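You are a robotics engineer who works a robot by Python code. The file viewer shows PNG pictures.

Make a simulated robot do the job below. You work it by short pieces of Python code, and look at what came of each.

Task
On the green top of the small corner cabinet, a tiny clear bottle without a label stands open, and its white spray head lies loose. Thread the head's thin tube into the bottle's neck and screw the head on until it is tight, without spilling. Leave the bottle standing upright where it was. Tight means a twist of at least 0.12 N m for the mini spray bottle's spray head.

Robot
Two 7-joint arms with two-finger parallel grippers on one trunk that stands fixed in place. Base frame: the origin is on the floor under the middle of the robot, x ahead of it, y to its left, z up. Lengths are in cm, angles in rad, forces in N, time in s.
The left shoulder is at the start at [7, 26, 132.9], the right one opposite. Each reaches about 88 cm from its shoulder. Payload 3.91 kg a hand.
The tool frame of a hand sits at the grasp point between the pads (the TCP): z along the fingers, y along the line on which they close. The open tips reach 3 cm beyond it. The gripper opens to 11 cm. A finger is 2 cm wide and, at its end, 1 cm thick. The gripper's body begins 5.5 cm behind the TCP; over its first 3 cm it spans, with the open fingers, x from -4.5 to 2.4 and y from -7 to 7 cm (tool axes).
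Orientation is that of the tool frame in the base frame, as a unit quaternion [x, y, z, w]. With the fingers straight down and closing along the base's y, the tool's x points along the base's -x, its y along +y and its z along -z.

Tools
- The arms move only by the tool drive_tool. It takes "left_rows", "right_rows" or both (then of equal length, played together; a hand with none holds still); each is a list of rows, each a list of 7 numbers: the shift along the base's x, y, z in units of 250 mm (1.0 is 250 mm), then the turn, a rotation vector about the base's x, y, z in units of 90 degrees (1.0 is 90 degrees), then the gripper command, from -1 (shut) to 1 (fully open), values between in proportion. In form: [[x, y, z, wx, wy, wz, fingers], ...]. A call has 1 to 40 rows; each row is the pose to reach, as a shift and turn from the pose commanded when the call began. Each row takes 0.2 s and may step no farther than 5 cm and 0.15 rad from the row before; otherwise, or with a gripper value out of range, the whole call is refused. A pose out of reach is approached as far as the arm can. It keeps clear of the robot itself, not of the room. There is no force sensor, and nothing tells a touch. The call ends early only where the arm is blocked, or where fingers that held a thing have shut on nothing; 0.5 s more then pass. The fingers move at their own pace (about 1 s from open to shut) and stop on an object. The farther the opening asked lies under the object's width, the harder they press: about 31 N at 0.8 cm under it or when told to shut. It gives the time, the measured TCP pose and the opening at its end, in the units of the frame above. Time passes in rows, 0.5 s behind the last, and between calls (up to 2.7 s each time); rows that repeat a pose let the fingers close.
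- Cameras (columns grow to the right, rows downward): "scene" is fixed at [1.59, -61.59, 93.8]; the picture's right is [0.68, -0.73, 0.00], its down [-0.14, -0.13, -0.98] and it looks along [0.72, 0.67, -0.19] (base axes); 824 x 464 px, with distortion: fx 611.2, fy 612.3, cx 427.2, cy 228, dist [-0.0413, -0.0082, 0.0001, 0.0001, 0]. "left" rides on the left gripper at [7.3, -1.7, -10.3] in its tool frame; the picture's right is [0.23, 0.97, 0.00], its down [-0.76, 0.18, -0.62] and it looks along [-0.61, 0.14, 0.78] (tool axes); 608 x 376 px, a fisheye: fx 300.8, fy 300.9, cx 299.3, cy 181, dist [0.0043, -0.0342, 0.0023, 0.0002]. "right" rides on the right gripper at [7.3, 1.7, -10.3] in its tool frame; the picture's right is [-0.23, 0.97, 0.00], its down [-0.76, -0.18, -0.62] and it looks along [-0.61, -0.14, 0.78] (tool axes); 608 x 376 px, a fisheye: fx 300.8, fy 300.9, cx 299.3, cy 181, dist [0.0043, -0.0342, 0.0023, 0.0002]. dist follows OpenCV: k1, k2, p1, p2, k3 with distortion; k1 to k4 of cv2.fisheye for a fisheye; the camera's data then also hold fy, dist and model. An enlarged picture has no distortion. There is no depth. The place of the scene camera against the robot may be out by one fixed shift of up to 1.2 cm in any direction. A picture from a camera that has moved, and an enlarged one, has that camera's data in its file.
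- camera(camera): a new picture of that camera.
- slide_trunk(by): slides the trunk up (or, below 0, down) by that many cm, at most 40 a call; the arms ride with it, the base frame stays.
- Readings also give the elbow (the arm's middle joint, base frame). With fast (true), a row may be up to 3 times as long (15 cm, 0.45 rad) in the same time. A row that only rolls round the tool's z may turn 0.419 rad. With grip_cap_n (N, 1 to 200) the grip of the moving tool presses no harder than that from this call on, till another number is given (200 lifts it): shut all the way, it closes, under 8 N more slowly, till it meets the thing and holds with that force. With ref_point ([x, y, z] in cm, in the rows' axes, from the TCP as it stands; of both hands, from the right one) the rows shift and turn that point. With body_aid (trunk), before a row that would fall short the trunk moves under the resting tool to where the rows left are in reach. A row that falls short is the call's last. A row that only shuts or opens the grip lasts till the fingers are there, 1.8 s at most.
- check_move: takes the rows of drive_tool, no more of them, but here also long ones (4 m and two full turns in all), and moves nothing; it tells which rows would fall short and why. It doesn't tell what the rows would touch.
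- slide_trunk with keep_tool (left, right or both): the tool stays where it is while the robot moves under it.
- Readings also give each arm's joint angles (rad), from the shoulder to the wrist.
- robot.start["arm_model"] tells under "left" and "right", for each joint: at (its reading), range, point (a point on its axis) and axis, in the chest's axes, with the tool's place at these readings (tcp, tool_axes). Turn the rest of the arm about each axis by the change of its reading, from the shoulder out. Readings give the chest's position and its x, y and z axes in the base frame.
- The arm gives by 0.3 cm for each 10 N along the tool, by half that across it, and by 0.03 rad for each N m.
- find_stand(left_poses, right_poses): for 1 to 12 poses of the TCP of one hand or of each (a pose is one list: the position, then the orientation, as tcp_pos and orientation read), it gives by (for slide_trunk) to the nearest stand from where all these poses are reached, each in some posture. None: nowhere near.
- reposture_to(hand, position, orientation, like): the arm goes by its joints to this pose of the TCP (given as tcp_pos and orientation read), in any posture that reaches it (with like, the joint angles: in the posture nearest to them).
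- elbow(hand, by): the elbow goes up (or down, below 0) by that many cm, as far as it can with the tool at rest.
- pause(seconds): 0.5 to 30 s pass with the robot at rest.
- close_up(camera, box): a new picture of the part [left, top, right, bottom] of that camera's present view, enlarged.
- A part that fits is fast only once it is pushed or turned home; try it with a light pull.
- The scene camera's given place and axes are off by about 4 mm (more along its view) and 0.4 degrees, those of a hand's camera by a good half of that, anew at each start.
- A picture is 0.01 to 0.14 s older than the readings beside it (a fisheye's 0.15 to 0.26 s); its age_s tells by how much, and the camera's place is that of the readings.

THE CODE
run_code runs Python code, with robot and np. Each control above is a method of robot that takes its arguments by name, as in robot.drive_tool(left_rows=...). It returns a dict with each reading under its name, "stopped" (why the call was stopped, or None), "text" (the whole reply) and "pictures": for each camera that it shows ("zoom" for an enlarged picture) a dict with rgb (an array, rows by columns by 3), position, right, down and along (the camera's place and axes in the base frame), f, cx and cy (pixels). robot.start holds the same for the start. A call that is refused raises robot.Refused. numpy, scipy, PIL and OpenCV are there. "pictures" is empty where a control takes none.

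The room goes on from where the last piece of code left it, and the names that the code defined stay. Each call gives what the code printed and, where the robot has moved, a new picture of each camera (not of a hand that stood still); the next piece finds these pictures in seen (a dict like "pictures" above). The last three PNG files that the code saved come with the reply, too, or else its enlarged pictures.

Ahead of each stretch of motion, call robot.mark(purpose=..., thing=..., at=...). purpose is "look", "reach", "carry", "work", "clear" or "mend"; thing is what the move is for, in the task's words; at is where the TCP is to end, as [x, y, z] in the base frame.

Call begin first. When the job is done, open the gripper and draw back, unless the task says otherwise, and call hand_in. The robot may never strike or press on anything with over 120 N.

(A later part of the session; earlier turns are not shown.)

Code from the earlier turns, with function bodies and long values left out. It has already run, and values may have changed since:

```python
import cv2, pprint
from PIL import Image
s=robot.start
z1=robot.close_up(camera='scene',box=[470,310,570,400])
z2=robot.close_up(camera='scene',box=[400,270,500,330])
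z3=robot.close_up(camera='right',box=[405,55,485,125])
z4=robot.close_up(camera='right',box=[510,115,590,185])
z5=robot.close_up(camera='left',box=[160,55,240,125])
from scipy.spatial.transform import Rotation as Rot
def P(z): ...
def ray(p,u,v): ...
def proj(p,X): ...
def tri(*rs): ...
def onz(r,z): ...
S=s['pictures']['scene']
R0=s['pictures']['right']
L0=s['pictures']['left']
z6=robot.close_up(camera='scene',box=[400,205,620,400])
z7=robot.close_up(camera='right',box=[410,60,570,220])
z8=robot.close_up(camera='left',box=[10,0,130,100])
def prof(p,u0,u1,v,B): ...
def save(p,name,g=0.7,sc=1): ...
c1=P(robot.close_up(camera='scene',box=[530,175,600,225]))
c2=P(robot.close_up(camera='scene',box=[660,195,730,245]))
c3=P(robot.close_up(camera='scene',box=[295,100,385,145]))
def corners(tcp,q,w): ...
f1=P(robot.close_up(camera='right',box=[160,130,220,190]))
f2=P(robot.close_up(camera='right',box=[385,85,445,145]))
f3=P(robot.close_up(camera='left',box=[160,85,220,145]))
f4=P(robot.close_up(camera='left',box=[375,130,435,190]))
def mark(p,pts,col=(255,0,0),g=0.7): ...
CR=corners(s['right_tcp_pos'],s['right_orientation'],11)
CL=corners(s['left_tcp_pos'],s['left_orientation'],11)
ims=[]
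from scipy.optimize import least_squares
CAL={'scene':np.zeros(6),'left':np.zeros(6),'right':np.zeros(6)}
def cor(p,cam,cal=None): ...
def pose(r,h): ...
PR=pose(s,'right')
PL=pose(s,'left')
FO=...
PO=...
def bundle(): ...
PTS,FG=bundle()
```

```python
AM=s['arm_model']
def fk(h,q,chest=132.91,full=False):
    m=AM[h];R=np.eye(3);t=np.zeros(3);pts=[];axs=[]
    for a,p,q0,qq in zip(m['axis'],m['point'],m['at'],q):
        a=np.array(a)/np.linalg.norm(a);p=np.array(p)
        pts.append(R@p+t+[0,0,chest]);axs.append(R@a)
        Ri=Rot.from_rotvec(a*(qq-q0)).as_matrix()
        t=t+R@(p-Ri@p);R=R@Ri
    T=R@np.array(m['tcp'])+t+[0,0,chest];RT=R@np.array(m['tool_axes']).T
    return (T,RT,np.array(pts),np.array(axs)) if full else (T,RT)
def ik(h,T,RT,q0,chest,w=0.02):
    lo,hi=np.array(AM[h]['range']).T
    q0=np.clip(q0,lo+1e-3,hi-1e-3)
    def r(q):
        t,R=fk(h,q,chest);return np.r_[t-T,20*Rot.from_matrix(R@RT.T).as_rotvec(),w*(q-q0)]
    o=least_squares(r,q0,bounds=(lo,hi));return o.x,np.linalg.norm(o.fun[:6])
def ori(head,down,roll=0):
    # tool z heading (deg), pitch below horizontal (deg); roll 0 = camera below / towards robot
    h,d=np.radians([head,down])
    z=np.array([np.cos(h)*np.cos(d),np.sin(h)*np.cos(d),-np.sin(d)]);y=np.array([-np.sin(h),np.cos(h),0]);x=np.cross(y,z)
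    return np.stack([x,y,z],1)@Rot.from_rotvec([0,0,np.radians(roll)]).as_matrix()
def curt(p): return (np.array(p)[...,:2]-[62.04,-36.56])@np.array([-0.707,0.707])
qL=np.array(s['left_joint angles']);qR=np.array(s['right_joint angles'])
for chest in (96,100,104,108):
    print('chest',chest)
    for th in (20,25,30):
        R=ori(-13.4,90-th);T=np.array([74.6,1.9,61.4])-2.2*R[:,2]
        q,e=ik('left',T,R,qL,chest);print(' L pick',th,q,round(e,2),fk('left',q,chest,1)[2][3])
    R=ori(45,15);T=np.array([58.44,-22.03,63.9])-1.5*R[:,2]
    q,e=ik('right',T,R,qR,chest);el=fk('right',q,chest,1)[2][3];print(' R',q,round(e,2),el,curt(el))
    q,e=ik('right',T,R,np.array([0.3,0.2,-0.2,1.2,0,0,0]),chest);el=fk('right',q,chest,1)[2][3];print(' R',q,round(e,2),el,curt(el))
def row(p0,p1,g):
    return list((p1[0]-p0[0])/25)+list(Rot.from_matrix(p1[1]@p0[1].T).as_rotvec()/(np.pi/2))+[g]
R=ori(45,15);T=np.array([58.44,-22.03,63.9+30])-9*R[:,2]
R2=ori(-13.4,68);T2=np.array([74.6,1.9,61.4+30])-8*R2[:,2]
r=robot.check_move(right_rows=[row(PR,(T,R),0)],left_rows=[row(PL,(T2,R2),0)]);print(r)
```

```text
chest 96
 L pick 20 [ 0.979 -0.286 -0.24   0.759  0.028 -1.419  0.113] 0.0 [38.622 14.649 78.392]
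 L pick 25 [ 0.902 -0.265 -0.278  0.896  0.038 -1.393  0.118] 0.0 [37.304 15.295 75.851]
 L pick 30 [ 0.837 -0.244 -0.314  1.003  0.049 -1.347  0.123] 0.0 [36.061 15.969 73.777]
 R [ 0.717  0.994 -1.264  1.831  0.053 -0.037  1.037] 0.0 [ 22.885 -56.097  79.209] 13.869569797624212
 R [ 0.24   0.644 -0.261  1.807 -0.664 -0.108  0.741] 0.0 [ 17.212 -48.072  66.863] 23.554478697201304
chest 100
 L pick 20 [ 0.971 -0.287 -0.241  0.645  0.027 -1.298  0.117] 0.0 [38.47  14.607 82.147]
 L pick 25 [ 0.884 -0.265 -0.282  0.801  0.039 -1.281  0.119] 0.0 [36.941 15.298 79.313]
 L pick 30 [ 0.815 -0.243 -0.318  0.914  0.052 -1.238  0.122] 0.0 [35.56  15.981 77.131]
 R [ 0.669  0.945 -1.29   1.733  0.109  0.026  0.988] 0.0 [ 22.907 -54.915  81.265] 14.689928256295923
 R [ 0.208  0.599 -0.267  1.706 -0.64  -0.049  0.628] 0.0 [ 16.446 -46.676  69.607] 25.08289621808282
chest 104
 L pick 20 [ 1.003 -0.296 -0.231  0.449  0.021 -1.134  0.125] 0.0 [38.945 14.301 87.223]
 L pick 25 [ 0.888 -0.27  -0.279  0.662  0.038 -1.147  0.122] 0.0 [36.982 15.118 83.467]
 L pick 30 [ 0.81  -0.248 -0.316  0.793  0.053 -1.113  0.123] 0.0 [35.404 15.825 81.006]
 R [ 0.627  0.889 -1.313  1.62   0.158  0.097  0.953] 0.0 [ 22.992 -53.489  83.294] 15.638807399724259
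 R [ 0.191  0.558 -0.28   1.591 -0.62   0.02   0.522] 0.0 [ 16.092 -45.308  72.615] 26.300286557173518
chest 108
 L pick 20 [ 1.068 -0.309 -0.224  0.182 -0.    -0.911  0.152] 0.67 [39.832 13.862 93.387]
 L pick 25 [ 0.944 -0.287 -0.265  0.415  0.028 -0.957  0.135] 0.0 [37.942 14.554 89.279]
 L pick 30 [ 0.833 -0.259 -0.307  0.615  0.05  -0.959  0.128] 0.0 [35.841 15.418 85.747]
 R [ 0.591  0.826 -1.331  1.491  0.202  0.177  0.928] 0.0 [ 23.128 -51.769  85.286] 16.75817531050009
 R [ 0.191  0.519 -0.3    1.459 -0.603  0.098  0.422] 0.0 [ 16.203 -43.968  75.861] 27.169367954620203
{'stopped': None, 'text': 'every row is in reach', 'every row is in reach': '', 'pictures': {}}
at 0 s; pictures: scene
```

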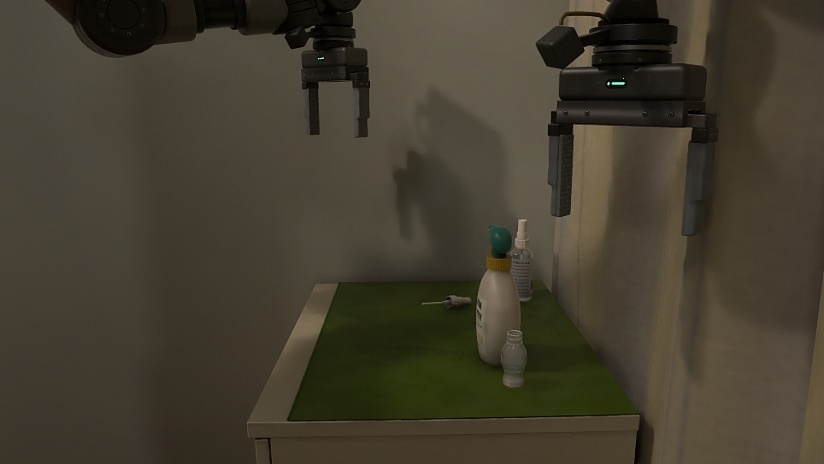

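```python
from scipy.spatial.transform import Slerp
def ease(n):
    # trapezoid profile, 0 excluded
    v=np.minimum(np.minimum(np.arange(n)+0.5,n-0.5-np.arange(n)),max(1,min(3,n/3)));c=np.cumsum(v);return c/c[-1]
def lerp(p0,p1,u):
    rv=Rot.from_matrix(p1[1]@p0[1].T).as_rotvec()
    return p0[0]+(p1[0]-p0[0])*u,Rot.from_rotvec(rv*u).as_matrix()@p0[1]
def sim(h,path,q,chest,pr=4):
    for i,p in enumerate(path):
        q,e=ik(h,p[0],p[1],q,chest)
        if pr and (i%pr==pr-1 or i==len(path)-1):
            pts=fk(h,q,chest,1)[2];print(h,i,q,round(e,2),'el',pts[3],'curt',curt(pts[3:6]))
    return q
RB=ori(45,15);BG=np.array([58.44,-22.03,63.9])
RH=ori(-13.4,68);AX=np.array([0.964,-0.230,-0.134]);HG=PTS['cm']+AX*1.0
preR=(BG-9*RB[:,2],RB);preL=(HG-8.5*RH[:,2],RH)
up=np.array([0,0,32.])
q1=sim('right',[lerp(PR,(preR[0]+up,RB),u) for u in ease(16)],qR,132.9)
q2=sim('left',[lerp(PL,(preL[0]+up,RH),u) for u in ease(16)],qL,132.9,8)
ch=100.9
gL=(HG-2.2*RH[:,2],RH);gR=(BG-1.5*RB[:,2],RB)
for W,hl,hr in (([51,-8,80],-55,75),([52,-5,81],-45,90)):
    W=np.array(W,float);print(W,hl,hr)
    RI=ori(hl,-30);iL=(W+[0,0,1]-2.2*RI[:,2],RI)
    RW=ori(hr,15);wR=(W-[0,0,3]-1.5*RW[:,2],RW)
    sim('right',[lerp(gR,wR,u) for u in ease(10)],q1,ch,10)
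    q3=sim('left',[lerp(gL,(iL[0]+[0,0,7],RI),u) for u in ease(16)],q2,ch,4)
    q3=sim('left',[iL],q3,ch)
    RS=ori(hl,90);sL=(W+[0,0,2.5],RS)
    q4=sim('left',[lerp(iL,sL,u) for u in ease(16)],q3,ch,8)
```

```text
right 3 [ 1.048  0.962 -1.449  1.706 -1.021 -0.375  2.026] 0.0 el [ 28.092 -55.288 121.184] curt [10.76   7.527  9.709]
right 7 [ 0.888  1.124 -1.408  1.907 -0.485 -0.391  1.611] 0.0 el [ 22.115 -58.806 121.26 ] curt [12.499 10.699 12.481]
right 11 [ 0.714  1.164 -1.393  1.918  0.021 -0.152  1.183] 0.0 el [ 19.038 -59.54  119.842] curt [14.155 12.881 13.263]
right 15 [ 0.645  1.128 -1.384  1.855  0.229  0.085  1.003] 0.0 el [ 18.836 -58.892 118.122] curt [14.757 13.373 12.818]
left 7 [ 0.748 -0.183 -0.24   1.142  0.054 -1.718  0.133] 0.0 el [ 34.396  18.427 107.773] curt [58.42  38.091 31.788]
left 15 [ 0.87  -0.258 -0.284  1.004  0.031 -1.521  0.123] 0.0 el [ 36.701  15.528 111.754] curt [54.741 33.572 26.881]
[51. -8. 80.] -55 75
right 9 [ 1.044  0.878 -1.407  1.985 -0.241  0.12   1.116] 0.0 el [ 30.156 -53.16   88.018] curt [10.806 15.152 18.098]
left 3 [ 0.61  -0.268 -0.213  1.325 -0.081 -1.277  0.064] 0.0 el [30.255 15.375 72.872] curt [59.19  39.231 32.71 ]
left 7 [ 0.31  -0.401  0.024  1.757 -0.625 -0.959  0.131] 0.0 el [20.575 11.314 68.659] curt [63.163 48.345 42.178]
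left 11 [ 0.157 -0.399  0.026  1.886 -0.887 -0.401  0.186] 0.0 el [15.501 11.41  66.921] curt [66.818 52.717 46.343]
left 15 [ 0.122 -0.401 -0.014  1.87  -0.955 -0.049  0.111] 0.0 el [14.3   11.203 66.731] curt [67.521 52.493 46.077]
left 0 [ 0.084 -0.344 -0.01   1.689 -0.967  0.125 -0.032] 0.0 el [13.052 13.241 65.679] curt [69.844 53.11  46.077]
left 7 [ 0.745  0.018 -0.556  2.019 -1.466 -0.924  1.539] 0.0 el [34.586 25.064 74.863] curt [62.978 48.148 45.136]
left 15 [ 1.843 -0.241 -1.722  1.2   -1.466  0.325  2.048] 0.0 el [ 41.793  14.048 110.156] curt [50.095 29.499 27.996]
[52. -5. 81.] -45 90
right 9 [ 1.174  0.745 -1.453  1.774 -0.37   0.432  1.075] 0.0 el [ 34.709 -49.374  89.695] curt [10.263 12.904 15.412]
left 3 [ 0.614 -0.241 -0.268  1.336 -0.037 -1.28   0.086] 0.0 el [30.479 16.197 72.758] curt [59.613 39.283 32.769]
left 7 [ 0.3   -0.296 -0.153  1.802 -0.369 -0.951  0.111] 0.0 el [20.561 14.543 67.366] curt [65.456 48.66  42.559]
left 11 [ 0.128 -0.268 -0.177  1.967 -0.541 -0.413  0.15 ] 0.0 el [14.665 15.5   65.248] curt [70.301 53.76  47.426]
left 15 [ 0.086 -0.267 -0.209  1.975 -0.593 -0.062  0.097] 0.0 el [13.124 15.443 64.967] curt [71.35  54.234 47.77 ]
left 0 [ 0.034 -0.221 -0.204  1.812 -0.602  0.143  0.004] 0.0 el [11.266 17.121 64.248] curt [73.849 54.969 47.77 ]
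left 7 [ 0.879  0.133 -0.73   2.103 -1.466 -1.013  1.887] 0.0 el [37.558 28.981 78.599] curt [63.646 49.353 46.816]
left 15 [ 1.864 -0.162 -1.725  1.266 -1.466  0.336  2.209] 0.0 el [ 42.395  16.906 111.086] curt [51.689 30.935 29.411]
at 0 s; pictures: none, as the robot has not moved
```

```python
CMD={'left':(np.array([62.08,15.58,91.61]),ori(0,90)),'right':(np.array([50.04,-38.64,86.44]),ori(0,90))}
GR={'left':1.0,'right':1.0}
def gw(w): return w/5.5-1
LAST=s
def show(r):
    global LAST;LAST=r
    print('t',r['time'],'stopped',r['stopped'],'chest',r['chest position'])
    for h in('left','right'):
        t,R=pose(r,h)
        print(h,t,'err',t-CMD[h][0],'rot',np.round(Rot.from_matrix(R@CMD[h][1].T).as_rotvec(),4),'w',r[h+'_width'],'q',r[h+'_joint angles'],'el',r[h+'_elbow'],round(float(curt(r[h+'_elbow'])),1))
def nrows(p0,p1,v=3.5,w=0.13):
    d=np.linalg.norm(p1[0]-p0[0]);a=Rot.from_matrix(p1[1]@p0[1].T).magnitude();n=1
    while np.diff(np.r_[0,ease(n)]).max()*max(d/v,a/w)>1: n+=1
    return n
def play(paths,grips={},check=False,**kw):
    a={}
    for h,path in paths.items():
        g=grips.get(h,GR[h]);g=[g]*len(path) if np.isscalar(g) else g
        a[h+'_rows']=[[float(x) for x in row(CMD[h],p,gg)] for p,gg in zip(path,g)]
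    if check:
        r=robot.check_move(**a);print(r['text']);return r['text'].startswith('every row')
    r=robot.drive_tool(**a,**kw)
    for h,path in paths.items(): CMD[h]=path[-1];GR[h]=a[h+'_rows'][-1][6]
    show(r)
    if r['stopped']: print(r['text'])
    return r
def go(tg,grips={},v=3.5,w=0.13,n=None,**kw):
    n=n or max(nrows(CMD[h],p,v,w) for h,p in tg.items())
    return play({h:[lerp(CMD[h],p,u) for u in ease(n)] for h,p in tg.items()},grips,**kw)
def trunk(by):
    z0=LAST['chest position'][2]
    r=robot.slide_trunk(by=by)
    for h in CMD: CMD[h]=(CMD[h][0]+[0,0,by],CMD[h][1])
    show(r);return r
tg={'left':(preL[0]+up,RH),'right':(preR[0]+up,RB)};gg={'left':gw(4.5),'right':gw(5.5)}
if go(tg,gg,check=True):
    robot.mark(purpose='reach',thing='white spray head (left hand) and tiny clear bottle (right hand)',at=[float(x) for x in preL[0]])
    r=go(tg,gg)
```

```text
every row is in reach
t 3.5 stopped None chest [-0.05, -0.03, 132.89]
left [ 71.87   2.55 101.12] err [ 0.143 -0.027 -0.104] rot [ 0.003 -0.001 -0.   ] w 4.58 q [0.869, -0.257, -0.286, 1.007, 0.033, -1.52, 0.124] el [36.59, 15.74, 111.49] 55.0
right [ 52.39 -28.27  98.25] err [ 0.097 -0.093  0.021] rot [ 0.005 -0.    -0.003] w 5.44 q [0.641, 1.129, -1.377, 1.855, 0.229, 0.087, 1.007] el [18.7, -58.92, 117.99] 14.8
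at 4 s; pictures: scene, right, left
```

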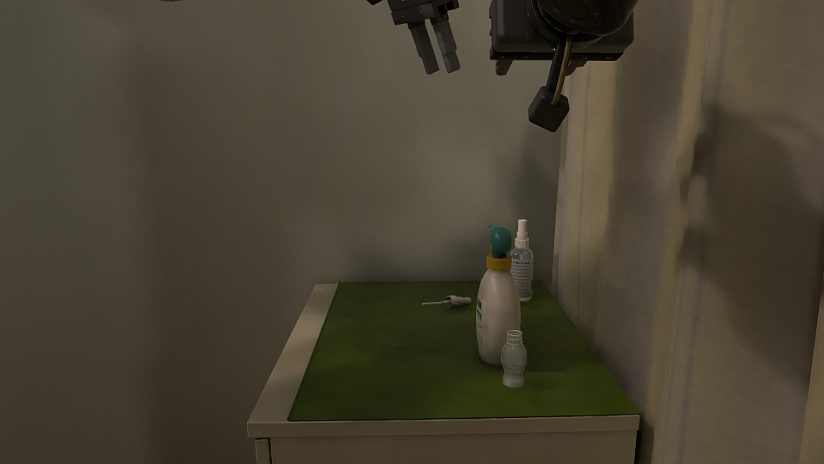

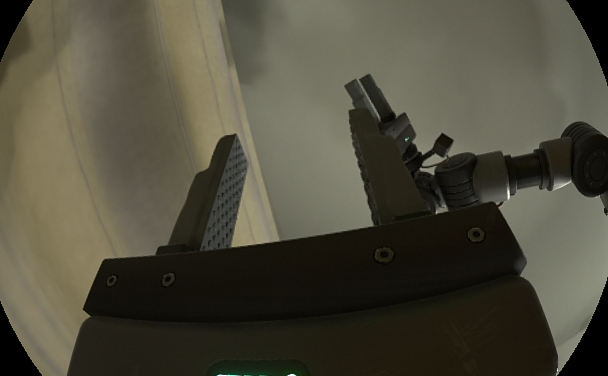

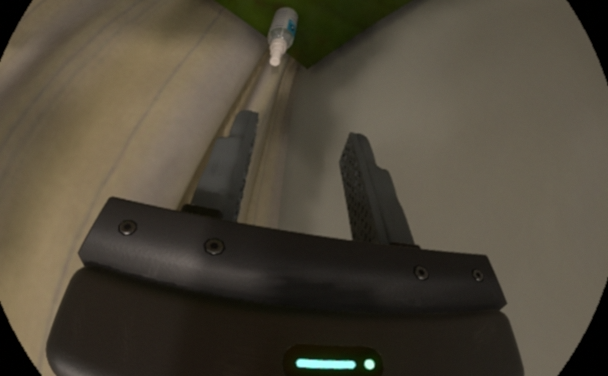

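```python
def Z(cam,box): 
    p=P(robot.close_up(camera=cam,box=[int(round(b)) for b in box]));p['cam']=cam;return p
def Zat(cam,X,half=32,pic=None):
    pic=pic or robot.camera(camera=cam)['pictures'][cam]
    u,v=proj(cor(pic,cam),X)[0];H,W_=pic['rgb'].shape[:2]
    hu=half*(824/460 if cam=='scene' else 1)
    u=np.clip(u,hu,W_-hu);v=np.clip(v,half,H-half)
    return Z(cam,[u-hu,v-half,u+hu,v+half])
st1=LAST
k1=Z('scene',[400,40,490,90]);k2=Z('right',[330,60,390,120])
robot.mark(purpose='reach',thing='white spray head (left hand) and tiny clear bottle (right hand)',at=[float(x) for x in preL[0]])
st2=trunk(-32)
```

```text
t 7.9 stopped None chest [0.1, -0.06, 100.86]
left [71.85  2.58 69.33] err [0.123 0.003 0.106] rot [ 0.    -0.001  0.001] w 4.58 q [0.871, -0.257, -0.288, 1.007, 0.028, -1.522, 0.131] el [36.75, 15.46, 79.59] 54.7
right [ 52.3  -28.27  66.24] err [ 0.007 -0.093  0.011] rot [ 0.005  0.001 -0.003] w 5.44 q [0.646, 1.133, -1.382, 1.855, 0.229, 0.086, 1.009] el [19.19, -58.89, 86.19] 14.5
at 8 s; pictures: scene, right, left, 022_zoom.png, 023_zoom.png
```

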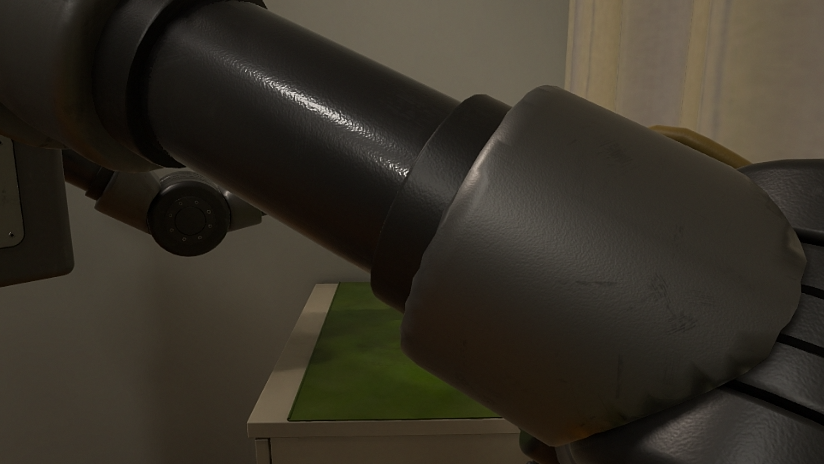

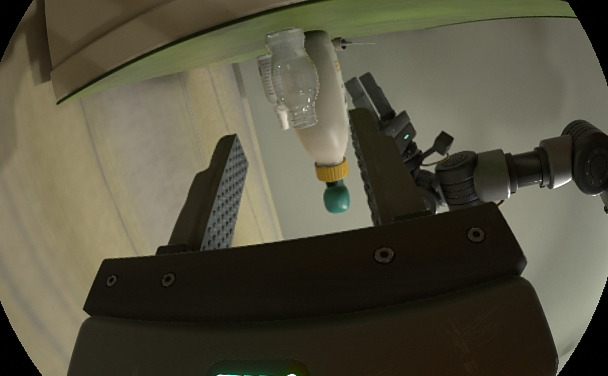

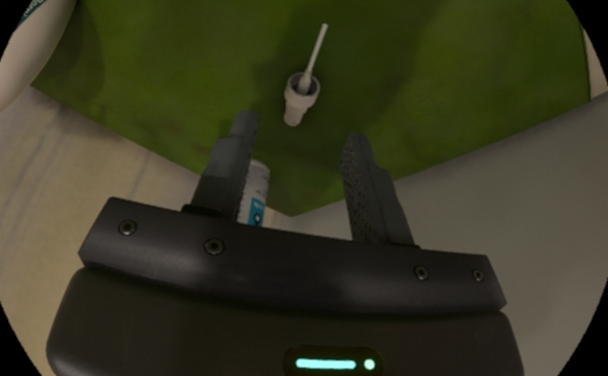

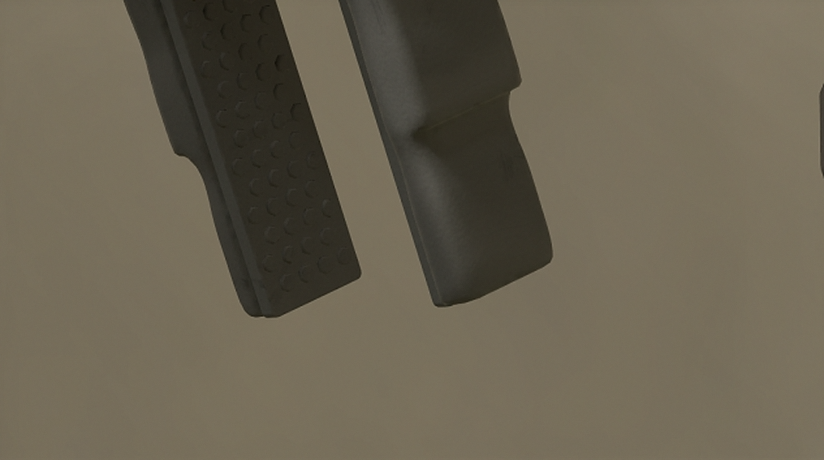

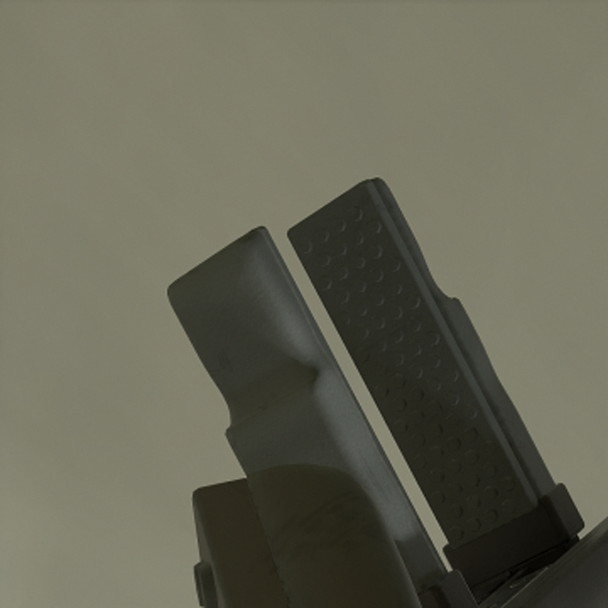

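```python
m1=Z('right',[235,20,350,135]);m2=Z('right',[322,30,392,100]);m3=Z('left',[245,15,360,130])
def showpts(p,X,name,g=0.7):
    uv=proj(cor(p,p['cam']),X);print(name,uv.round(1).tolist());Image.fromarray(mark(p,uv,g=g)).save(name)
showpts(m1,[PTS['mouth'],[*PTS['mouth'][:2],60.3]],'m1.png')
showpts(m2,[PTS[k] for k in('tip','root','cm')],'m2.png')
showpts(m3,[PTS[k] for k in('tip','root','cm')],'m3.png')
```

```text
m1.png [[379.8, 601.8], [278.6, 139.3]]
m2.png [[436.8, 172.3], [260.5, 187.1], [197.4, 192.3]]
m3.png [[409.4, 102.4], [329.6, 344.2], [306.8, 413.6]]
at 8 s; pictures: m1.png, m2.png, m3.png
```

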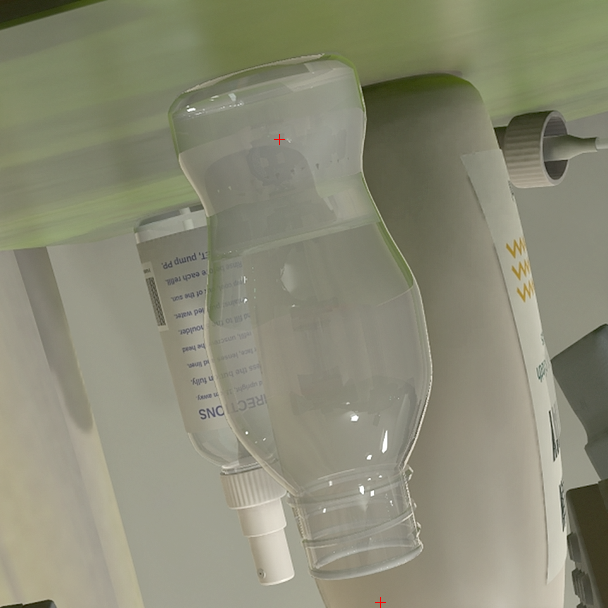

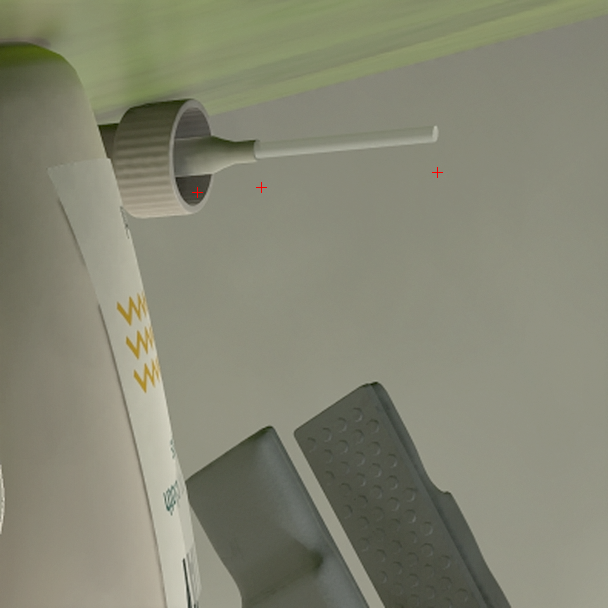

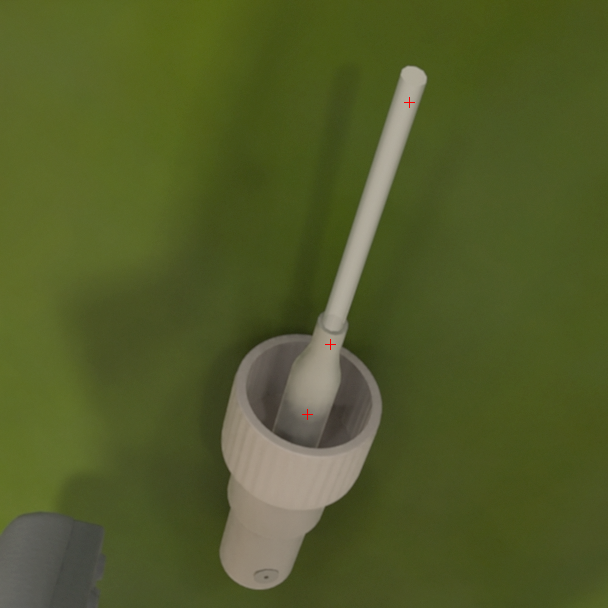

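```python
ST={0:s,1:st1,2:st2}
# finger obs: cam,pic,state,hand,sx,sy,uv
FO2=[(c,p,0,'right' if ps is PR else 'left',sx,sy,uv) for c,p,ps,w,sx,sy,uv in FO]
FO2+=[('scene',k1,1,'left',1,1,(276,319)),('scene',k1,1,'left',-1,1,(363,276)),('scene',k1,1,'left',1,-1,(435,306)),
('right',k2,1,'left',1,1,(365,179)),('right',k2,1,'left',-1,1,(285,233)),('right',k2,1,'left',1,-1,(264,224)),
('right',m2,2,'left',1,1,(367,381)),('right',m2,2,'left',-1,1,(292,432)),('right',m2,2,'left',1,-1,(272,425))]
PO2={n:[(c,p,0,uv) for c,p,uv in v] for n,v in PO.items()}
PO2['mouth']+=[('right',m1,2,(367.5,559))]
PO2['tip']+=[('right',m2,2,(435,133.5)),('left',m3,2,(414,77))]
PO2['root']+=[('right',m2,2,(257,150.5)),('left',m3,2,(333.5,323))]
PO2['cm']+=[('right',m2,2,(191.5,156.5)),('left',m3,2,(310,395))]
def bundle2():
    names=list(PO2);keys=[(i,h) for i in ST for h in('left','right')]
    X0=[tri(*[ray(p,*uv) for c,p,i,uv in PO2[n]])[0] for n in names];nk=len(keys)*6
    def unpack(x): return {'scene':x[:6],'left':x[6:12],'right':x[12:18]},x[18:21],dict(zip(keys,x[21:21+nk].reshape(-1,6))),x[21+nk:].reshape(-1,3)
    def res(x):
        cal,(L,hw,e),E,X=unpack(x);r=[]
        def rr(c,p,i,uv):
            o,d=ray(cor(p,c,cal),*uv)
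            if c!='scene':
                t=pose(ST[i],c)[0];dR=Rot.from_rotvec(E[i,c][3:]).as_matrix();o=t+E[i,c][:3]+dR@(o-t);d=dR@d
            return o,d
        for c,p,i,h,sx,sy,uv in FO2:
            t,R=pose(ST[i],h);w=ST[i][h+'_width']
            Y=t+E[i,h][:3]+Rot.from_rotvec(E[i,h][3:]).apply(R@np.array([sx*hw,sy*(w/2+e),L]));o,d=rr(c,p,i,uv)
            r+=list(np.cross(Y-o,d)/(0.04 if c=='scene' else 0.025))
        for n,Y in zip(names,X):
            for c,p,i,uv in PO2[n]:
                o,d=rr(c,p,i,uv);D=np.linalg.norm(Y-o)
                r+=list(np.cross(Y-o,d)/np.hypot(D*1.0/p['f'],0.02))
        r+=list(cal['scene'][:3]/0.8)+list(cal['scene'][3:]/0.007)
        for h in('left','right'): r+=list(cal[h][:3]/0.25)+list(cal[h][3:]/0.004)
        for k in keys: r+=list(E[k][:3]/0.06)+list(E[k][3:]/0.0015)
        r+=[(L-2.8)/0.5,(hw-1)/0.1,e/0.05]
        return np.array(r)
    o=least_squares(res,np.r_[np.zeros(18),2.6,1,0,np.zeros(nk),np.ravel(X0)]);cal,fg,E,X=unpack(o.x)
    sd=np.sqrt(np.diag(np.linalg.inv(o.jac.T@o.jac)))
    print('cost',o.cost,'finger',fg,sd[18:21])
    for k in cal: print(k,cal[k][:3],np.degrees(cal[k][3:]));CAL[k]=cal[k].copy()
    for k in keys: print(k,E[k][:3],E[k][3:]*1000)
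    for n,Y,e in zip(names,X,sd[21+nk:].reshape(-1,3)): print(n,Y,e)
    return dict(zip(names,X)),fg
PTS,FG=bundle2()
for h,p in (('right',R0),('left',L0)):
    t,R=pose(s,h);p=cor(p,h);print(h,R.T@(p['position']-t))
AX=PTS['cm']-PTS['tip'];print(np.linalg.norm(AX));AX/=np.linalg.norm(AX);print(AX,np.degrees(np.arctan2(AX[1],AX[0])),np.degrees(np.arcsin(AX[2])))
```

```text
cost 43.724522620697805 finger [3.015 0.995 0.085] [0.089 0.008 0.016]
scene [-0.939  0.031 -1.439] [-0.619  0.167  0.165]
left [-0.04  -0.464 -0.487] [-0.068  0.144  0.011]
right [ 0.32  -0.564  0.148] [-0.082 -0.254 -0.067]
(0, 'left') [-0.011 -0.007 -0.09 ] [ 0.447  0.673 -0.516]
(0, 'right') [-0.005 -0.024 -0.035] [ 0.544 -0.278  0.903]
(1, 'left') [-0.052  0.032  0.059] [-0.133  0.061 -0.077]
(1, 'right') [ 0.045 -0.022 -0.077] [-1.504  1.048 -1.123]
(2, 'left') [0.056 0.042 0.016] [-0.814 -0.873  0.419]
(2, 'right') [-0.024 -0.02   0.126] [ 2.473 -0.189 -0.376]
mouth [ 58.61  -21.964  66.287] [0.057 0.05  0.082]
tip [69.033  3.289 61.584] [0.052 0.051 0.089]
root [72.69   2.425 61.065] [0.055 0.053 0.091]
cm [74.112  2.09  60.862] [0.057 0.054 0.092]
cnr [ 62.229 -36.733  59.305] [0.153 0.108 0.175]
cfl [68.145 30.808 59.435] [0.196 0.228 0.272]
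gfl [71.242 27.56  59.796] [0.204 0.211 0.268]
right [  7.397   2.001 -10.058]
left [  7.6    -1.941 -10.287]
5.268679826236531
[ 0.964 -0.228 -0.137] -13.281206922223811 -7.878839010574485
at 8 s; pictures: none, as the robot has not moved
```

```python
for z,c in ((z1,'scene'),(z2,'scene'),(z3,'right'),(z4,'right'),(z5,'left'),(z6,'scene'),(z7,'right'),(z8,'left')): P(z)['cam']=c
def axr(p,uv,O,A):
    # silhouette point -> (axial coordinate, radius) by closest approach
    o,d=ray(cor(p,p['cam']),*uv);n=np.cross(d,A);n/=np.linalg.norm(n)
    a,t,r=np.linalg.solve(np.stack([A,-d,n],1),o-O);return round(float(a),2),round(float(r),2)
CM=PTS['cm']
print('head scene',[axr(P(z2),uv,CM,AX) for uv in [(398,196),(445,194),(470,206),(495,205),(510,210),(556,208),(405,295),(455,292),(500,276),(562,265),(390,230),(350,239),(260,248)]])
print('head right',[axr(m2,uv,CM,AX) for uv in [(192,98),(140,102),(188,215),(136,218),(110,124)]])
MO=PTS['mouth'];EZ=np.array([0,0,1.])
print('bottle L',[axr(m1,uv,MO,EZ) for uv in [(169,108),(178,160),(207,215),(205,330),(218,395),(250,455),(290,495),(311,572)]])
print('bottle R',[axr(m1,uv,MO,EZ) for uv in [(355,70),(366,120),(362,175),(417,285),(431,345),(427,410),(407,467),(423,545)]])
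print('bottle S',[axr(P(z1),uv,MO,EZ) for uv in [(346,116),(423,116),(342,162),(315,240),(447,240),(331,320),(427,320),(322,360),(433,362),(329,382)]])
def circ(O,A,a,r,n=60):
    e=np.cross(A,[0.3,0.9,0.1]);e/=np.linalg.norm(e);f=np.cross(A,e);t=np.linspace(0,2*np.pi,n)[:,None]
    return O+A*a+r*(np.cos(t)*e+np.sin(t)*f)
def overlay(p,cs,g=0.7,sc=1):
    im=(255*(p['rgb']/255.)**g).astype(np.uint8).copy()
    if sc!=1: im=cv2.resize(im,None,fx=sc,fy=sc,interpolation=cv2.INTER_CUBIC)
    for c in cs:
        for u,v in (proj(cor(p,p['cam']),c)+0.5)*sc-0.5: cv2.circle(im,(int(round(u*16)),int(round(v*16))),10,(255,0,0),-1,cv2.LINE_AA,4)
    return im
HM=[(0,1.08),(0,0.95),(1.35,1.08),(2.45,0.78),(4.1,0.64)]
Image.fromarray(overlay(P(z2),[circ(CM,AX,*c) for c in HM])).save('a.png')
Image.fromarray(np.hstack([overlay(m3,[circ(CM,AX,*c) for c in HM]),overlay(m1,[circ(MO,EZ,*c) for c in [(0,0.89),(-1.2,0.97),(-3.1,1.54),(-6.65,1.1)]])])).save('b.png')
```

```text
head scene [(-0.01, -1.09), (1.29, -1.08), (1.96, -0.79), (2.66, -0.78), (3.08, -0.65), (4.39, -0.63), (0.01, 1.07), (1.38, 1.08), (2.67, 0.8), (4.45, 0.64), (-0.28, -0.36), (-1.37, -0.22), (-3.77, -0.14)]
head right [(0.02, 1.27), (1.23, 1.3), (0.16, -0.92), (1.39, -0.9), (1.96, 0.95)]
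bottle L [(-6.76, 1.29), (-6.12, 1.34), (-5.37, 1.13), (-3.93, 1.55), (-3.03, 1.6), (-2.09, 1.36), (-1.38, 0.92), (-0.17, 0.89)]
bottle R [(-6.65, -1.26), (-6.03, -1.28), (-5.38, -1.08), (-3.83, -1.53), (-3.0, -1.57), (-2.13, -1.33), (-1.38, -0.88), (-0.18, -0.88)]
bottle S [(-0.02, -0.92), (0.08, 0.91), (-1.2, -0.99), (-3.24, -1.59), (-3.04, 1.57), (-5.3, -1.15), (-5.15, 1.16), (-6.37, -1.35), (-6.23, 1.33), (-6.94, -1.16)]
at 8 s; pictures: a.png, b.png
```

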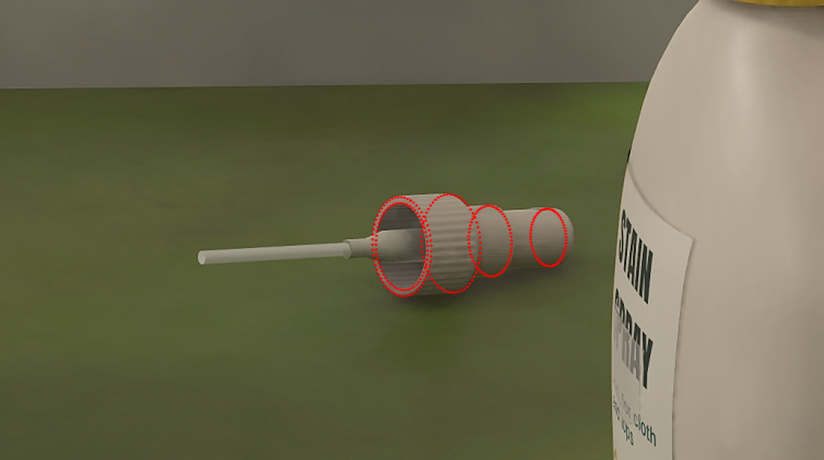

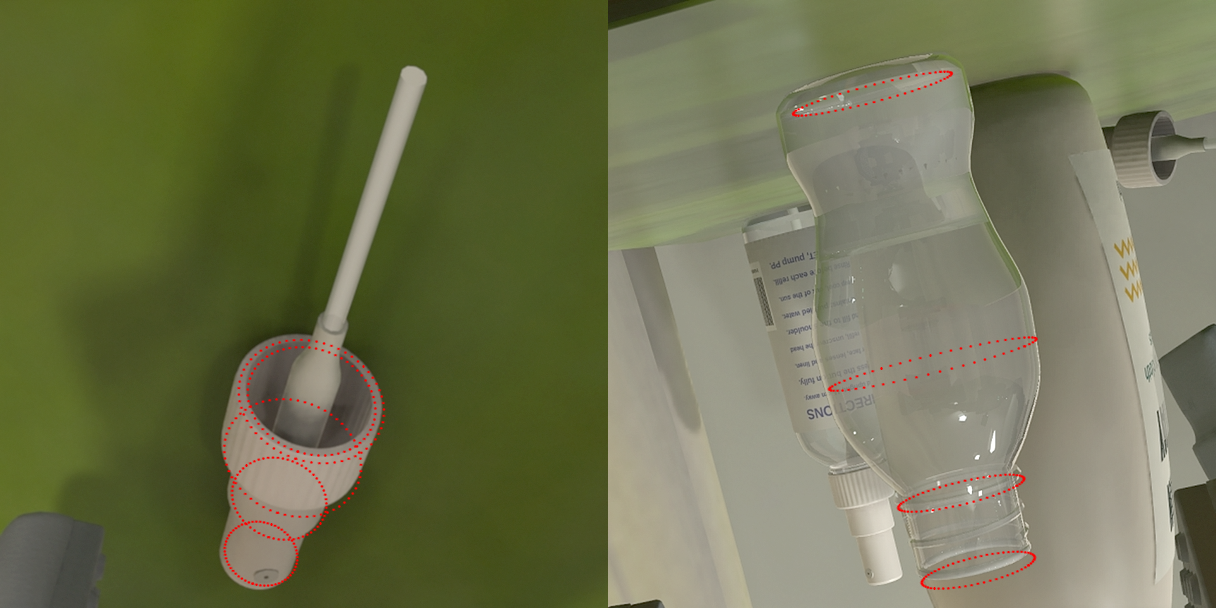

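```python
MO0=MO.copy()
HG=CM+1.15*AX;BG=MO+[0,0,-3.2]
gL=(HG-2.5*RH[:,2]-[0.15,0.03,0.03],RH)
gR=(BG-1.8*RB[:,2]+[0.0,0.1,-0.08],RB)
tg={'left':gL,'right':gR}
if go(tg,v=1.8,check=True):
    robot.mark(purpose='reach',thing='white spray head (left hand) and tiny clear bottle (right hand)',at=[float(x) for x in gL[0]])
    st3=go(tg,v=1.8)
    n1=Z('left',[215,70,385,240]);n2=Z('right',[205,60,395,250])
    save(n1,'a.png');save(n2,'b.png')
```

```text
every row is in reach
t 9.7 stopped None chest [0.05, -0.05, 100.86]
left [74.12  2.06 63.15] err [-0.04   0.045  0.158] rot [-0.    -0.003  0.003] w 4.58 q [0.951, -0.279, -0.257, 0.642, 0.019, -1.237, 0.131] el [37.96, 14.86, 82.46] 53.4
right [ 57.34 -23.24  63.67] err [-0.041 -0.147  0.197] rot [ 0.004  0.001 -0.002] w 5.44 q [0.689, 0.932, -1.365, 1.689, 0.173, 0.054, 0.997] el [23.42, -54.61, 82.17] 14.5
at 10 s; pictures: scene, right, left, a.png, b.png
```

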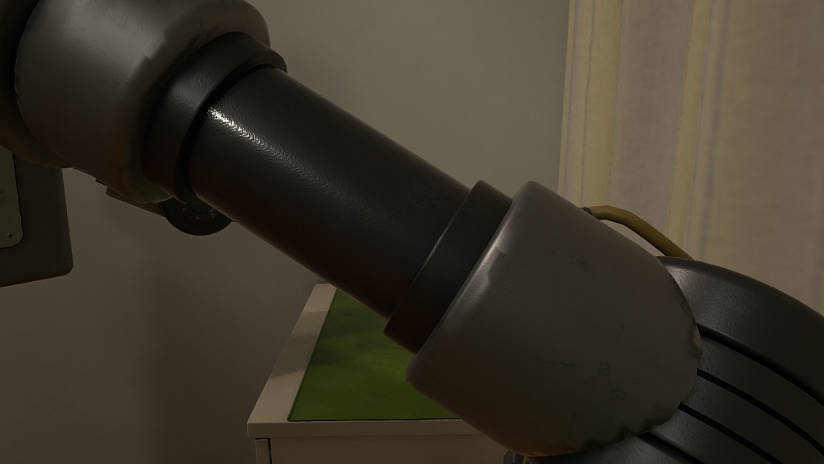

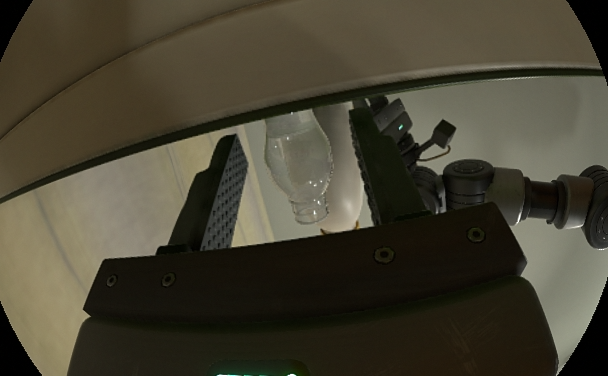

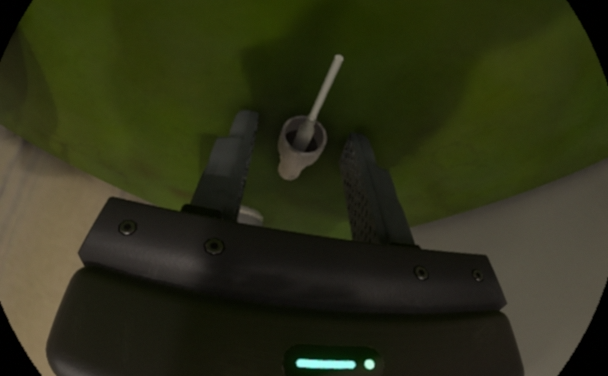

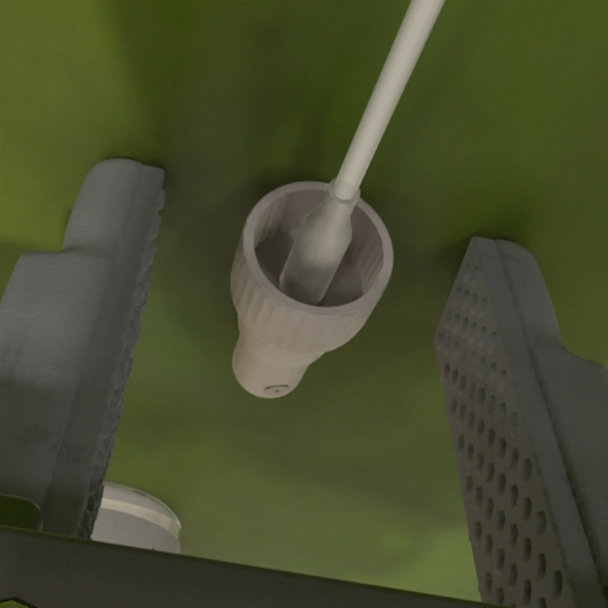

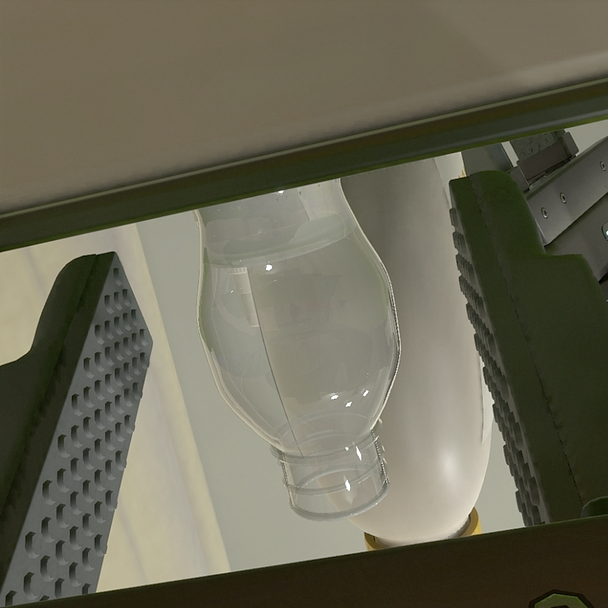

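```python
def intool(st,h,X):
    t,R=pose(st,h);return (np.array(X)-t)@R
print('cm in left',intool(st3,'left',CM),'grasp pt',intool(st3,'left',HG),'belly in right',intool(st3,'right',BG))
Image.fromarray(np.hstack([overlay(n1,[circ(CM,AX,*c) for c in HM[:3]]),overlay(n2,[circ(MO,EZ,*c) for c in [(0,0.89),(-1.2,0.98),(-3.2,1.59)]])])).save('b.png')
```

```text
cm in left [0.876 0.026 2.114] grasp pt [-0.119  0.025  2.689] belly in right [0.101 0.005 1.89 ]
at 10 s; pictures: b.png
```

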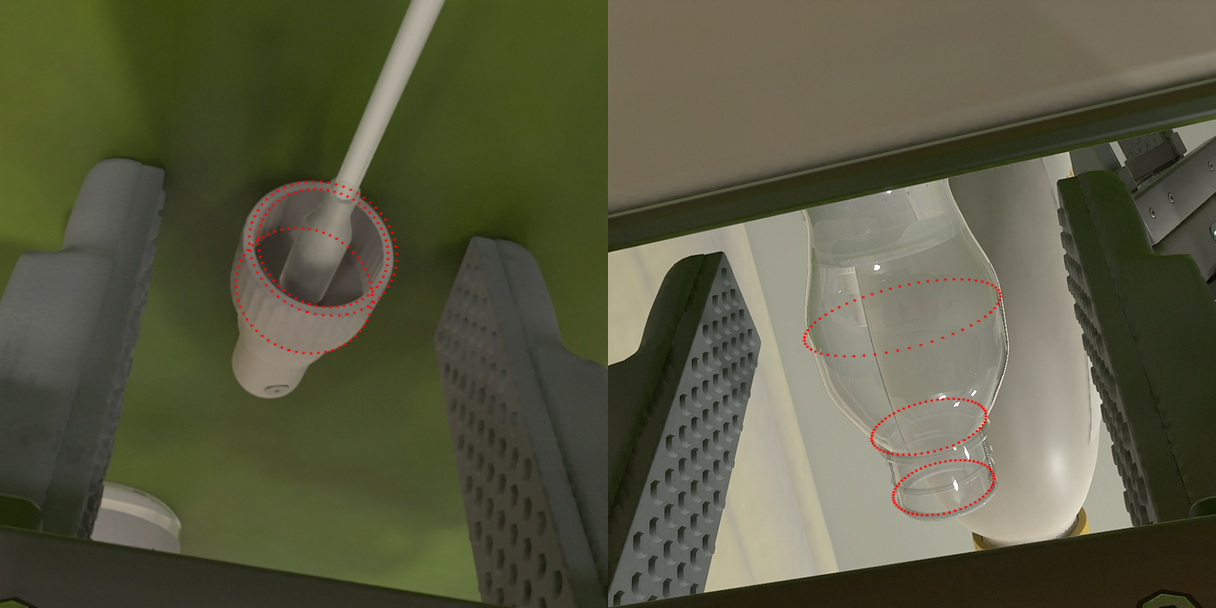

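```python
gL2=(gL[0]+[0.06,-0.04,-0.17],RH)
robot.mark(purpose='reach',thing='white spray head (left hand) and tiny clear bottle (right hand)',at=[float(x) for x in gL2[0]])
st4=play({'left':[gL2]*6,'right':[gR]*6},{'left':[GR['left']]+[-1]*5,'right':-1},grip_cap_n=16)
n3=Z('left',[235,45,375,185]);n4=Z('right',[235,100,365,230])
Image.fromarray(np.hstack([overlay(n3,[circ(CM,AX,*c) for c in HM[:3]+[(-5.27,0.15)]]),overlay(n4,[circ(MO,EZ,*c) for c in [(0,0.89),(-1.2,0.98),(-3.2,1.59)]])])).save('b.png')
```

```text
t 12.9 stopped None chest [-0.16, -0.05, 100.84]
left [74.14  2.01 63.14] err [-0.08   0.035  0.318] rot [-0.    -0.003  0.001] w 2.04 q [0.956, -0.281, -0.253, 0.628, 0.017, -1.229, 0.131] el [38.42, 14.71, 82.3] 52.9
right [ 57.37 -23.23  63.63] err [-0.011 -0.137  0.157] rot [ 0.002 -0.    -0.003] w 3.07 q [0.689, 0.929, -1.363, 1.686, 0.168, 0.054, 0.995] el [23.93, -54.56, 81.83] 14.2
at 13 s; pictures: scene, right, left, b.png
```

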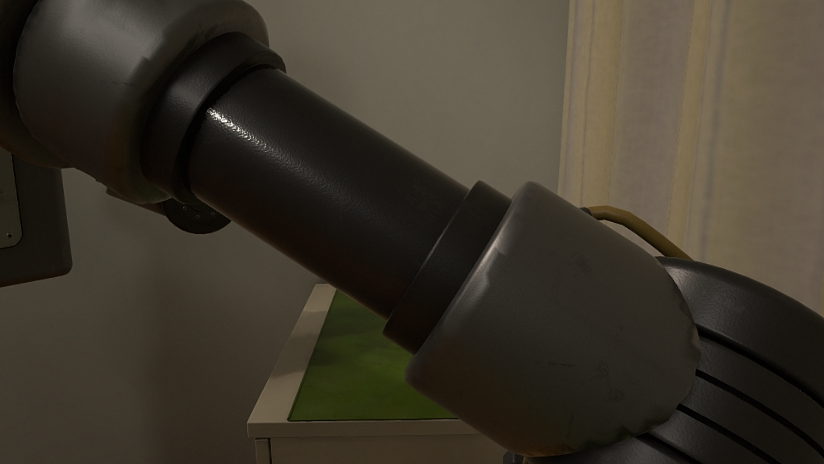

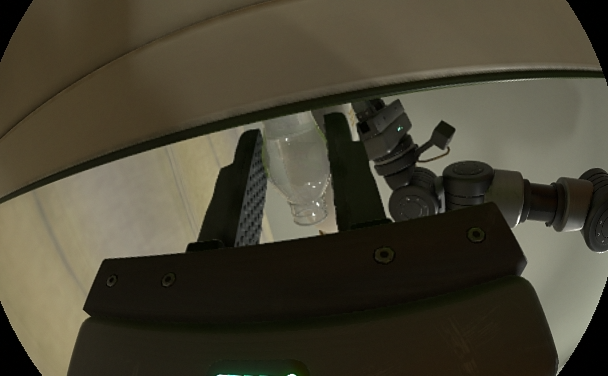

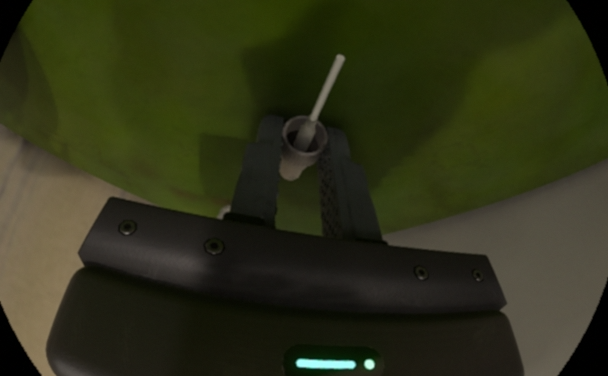

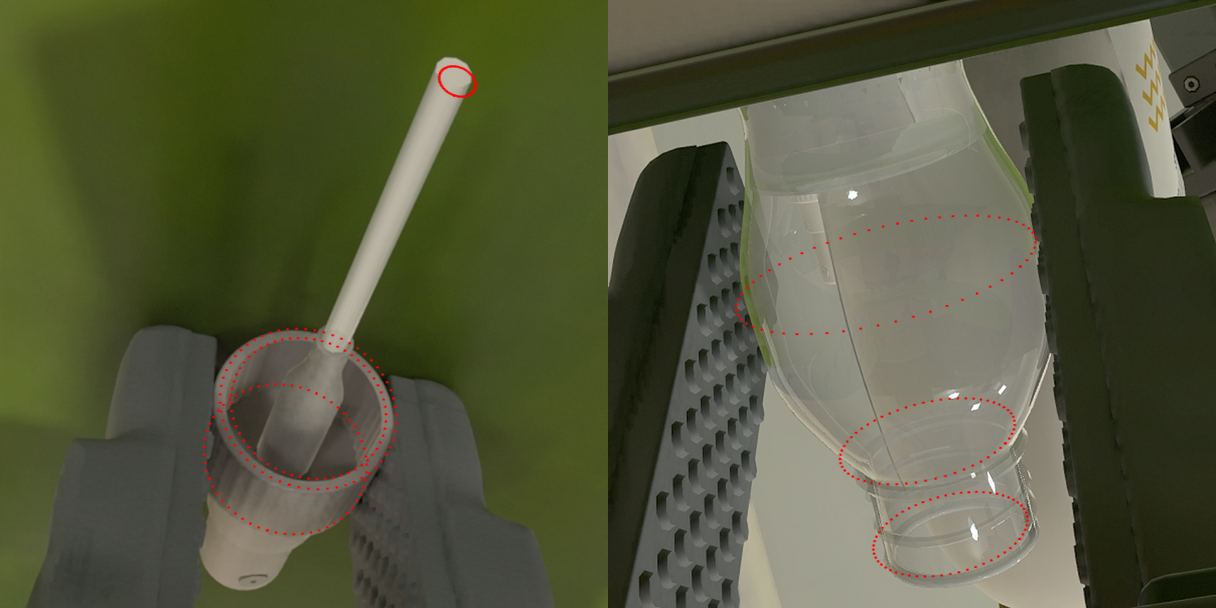

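```python
HL=intool(st4,'left',CM);HA=AX@pose(st4,'left')[1]      # collar mouth and axis in left tool
BL=intool(st4,'right',MO);BA=EZ@pose(st4,'right')[1]    # bottle mouth and axis in right tool
print(HL,HA,BL,BA)
robot.mark(purpose='carry',thing='white spray head and tiny clear bottle',at=[float(x) for x in gL2[0]+[0,0,23]])
st5=trunk(23)
ch=123.9
W=np.array([46.5,-8,79.5]);hl,hr=-25,108
RI=ori(hl,-30);RW=ori(hr,15)
wR=(W-RW@BL,RW);iL=(W+[0,0,-0.3]-RI@HL,RI);aL=(iL[0]+[0,0,7],RI)
sim('right',[lerp(CMD['right'],wR,u) for u in ease(12)],np.array(st5['right_joint angles']),ch,4)
q3=sim('left',[lerp(CMD['left'],aL,u) for u in ease(16)],np.array(st5['left_joint angles']),ch,4)
q3=sim('left',[iL],q3,ch)
q4=sim('left',[lerp(iL,(W+[0,0,2.5],ori(hl,90)),u) for u in ease(16)],q3,ch,4)
go({'left':aL,'right':wR},check=True)
```

```text
[0.901 0.07  2.093] [-0.866  0.001  0.501] [-3.024  0.027  1.029] [-0.966  0.002 -0.257]
t 16.1 stopped None chest [0.03, 0.05, 124.08]
left [74.27  1.97 85.77] err [ 0.05  -0.005 -0.052] rot [-0.    -0.003  0.001] w 2.04 q [0.953, -0.283, -0.251, 0.62, 0.026, -1.218, 0.12] el [37.98, 14.61, 105.64] 53.2
right [ 57.48 -23.21  86.28] err [ 0.099 -0.117 -0.193] rot [-0.     0.002 -0.001] w 3.07 q [0.695, 0.927, -1.377, 1.681, 0.178, 0.056, 0.997] el [23.52, -54.26, 104.9] 14.7
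right 3 [ 0.761  0.868 -1.463  1.561  0.047  0.351  0.917] 0.0 el [ 25.709 -52.884 104.739] curt [14.144 11.983 11.956]
right 7 [ 0.913  0.668 -1.686  1.292 -0.155  0.776  0.729] 0.0 el [ 31.771 -47.024 104.302] curt [14.002 11.308 11.838]
right 11 [ 0.999  0.468 -1.891  1.074 -0.23   1.028  0.606] 0.0 el [ 35.968 -40.453 104.113] curt [15.68  12.765 13.234]
left 3 [ 0.572 -0.191 -0.446  1.264  0.111 -1.155  0.132] 0.0 el [29.316 17.548 94.404] curt [61.39  39.27  32.435]
left 7 [ 0.231 -0.064 -0.713  1.586  0.363 -0.585  0.065] 0.0 el [17.893 21.602 87.812] curt [72.332 49.092 42.253]
left 11 [ 0.046 -0.036 -0.862  1.479  0.47   0.22   0.054] 0.0 el [10.735 22.303 86.308] curt [77.888 54.871 47.713]
left 15 [ 0.009 -0.093 -0.899  1.262  0.519  0.75   0.08 ] 0.0 el [ 9.246 20.086 86.474] curt [77.374 55.691 48.744]
left 0 [ 0.047 -0.212 -0.752  0.866  0.459  1.053  0.129] 0.0 el [10.969 15.997 87.506] curt [73.265 54.706 48.744]
left 3 [-0.057 -0.067 -0.861  1.367  0.432  0.329 -0.   ] 0.0 el [ 6.855 21.144 86.252] curt [79.813 57.727 50.599]
left 7 [-0.054 -0.144 -0.824  1.732  0.526 -0.671 -0.271] 0.0 el [ 7.088 18.334 86.726] curt [77.661 54.372 47.689]
left 11 [ 0.446 -0.184 -1.151  1.548  1.207 -1.638 -0.449] 0.0 el [23.937 16.333 91.353] curt [64.335 43.265 38.577]
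left 15 [ 0.59  -0.289 -1.033  1.265  1.006 -2.007 -0.379] 0.0 el [28.056 12.687 95.29 ] curt [58.844 36.422 31.175]
every row is in reach
at 16 s; pictures: scene, right, left
```

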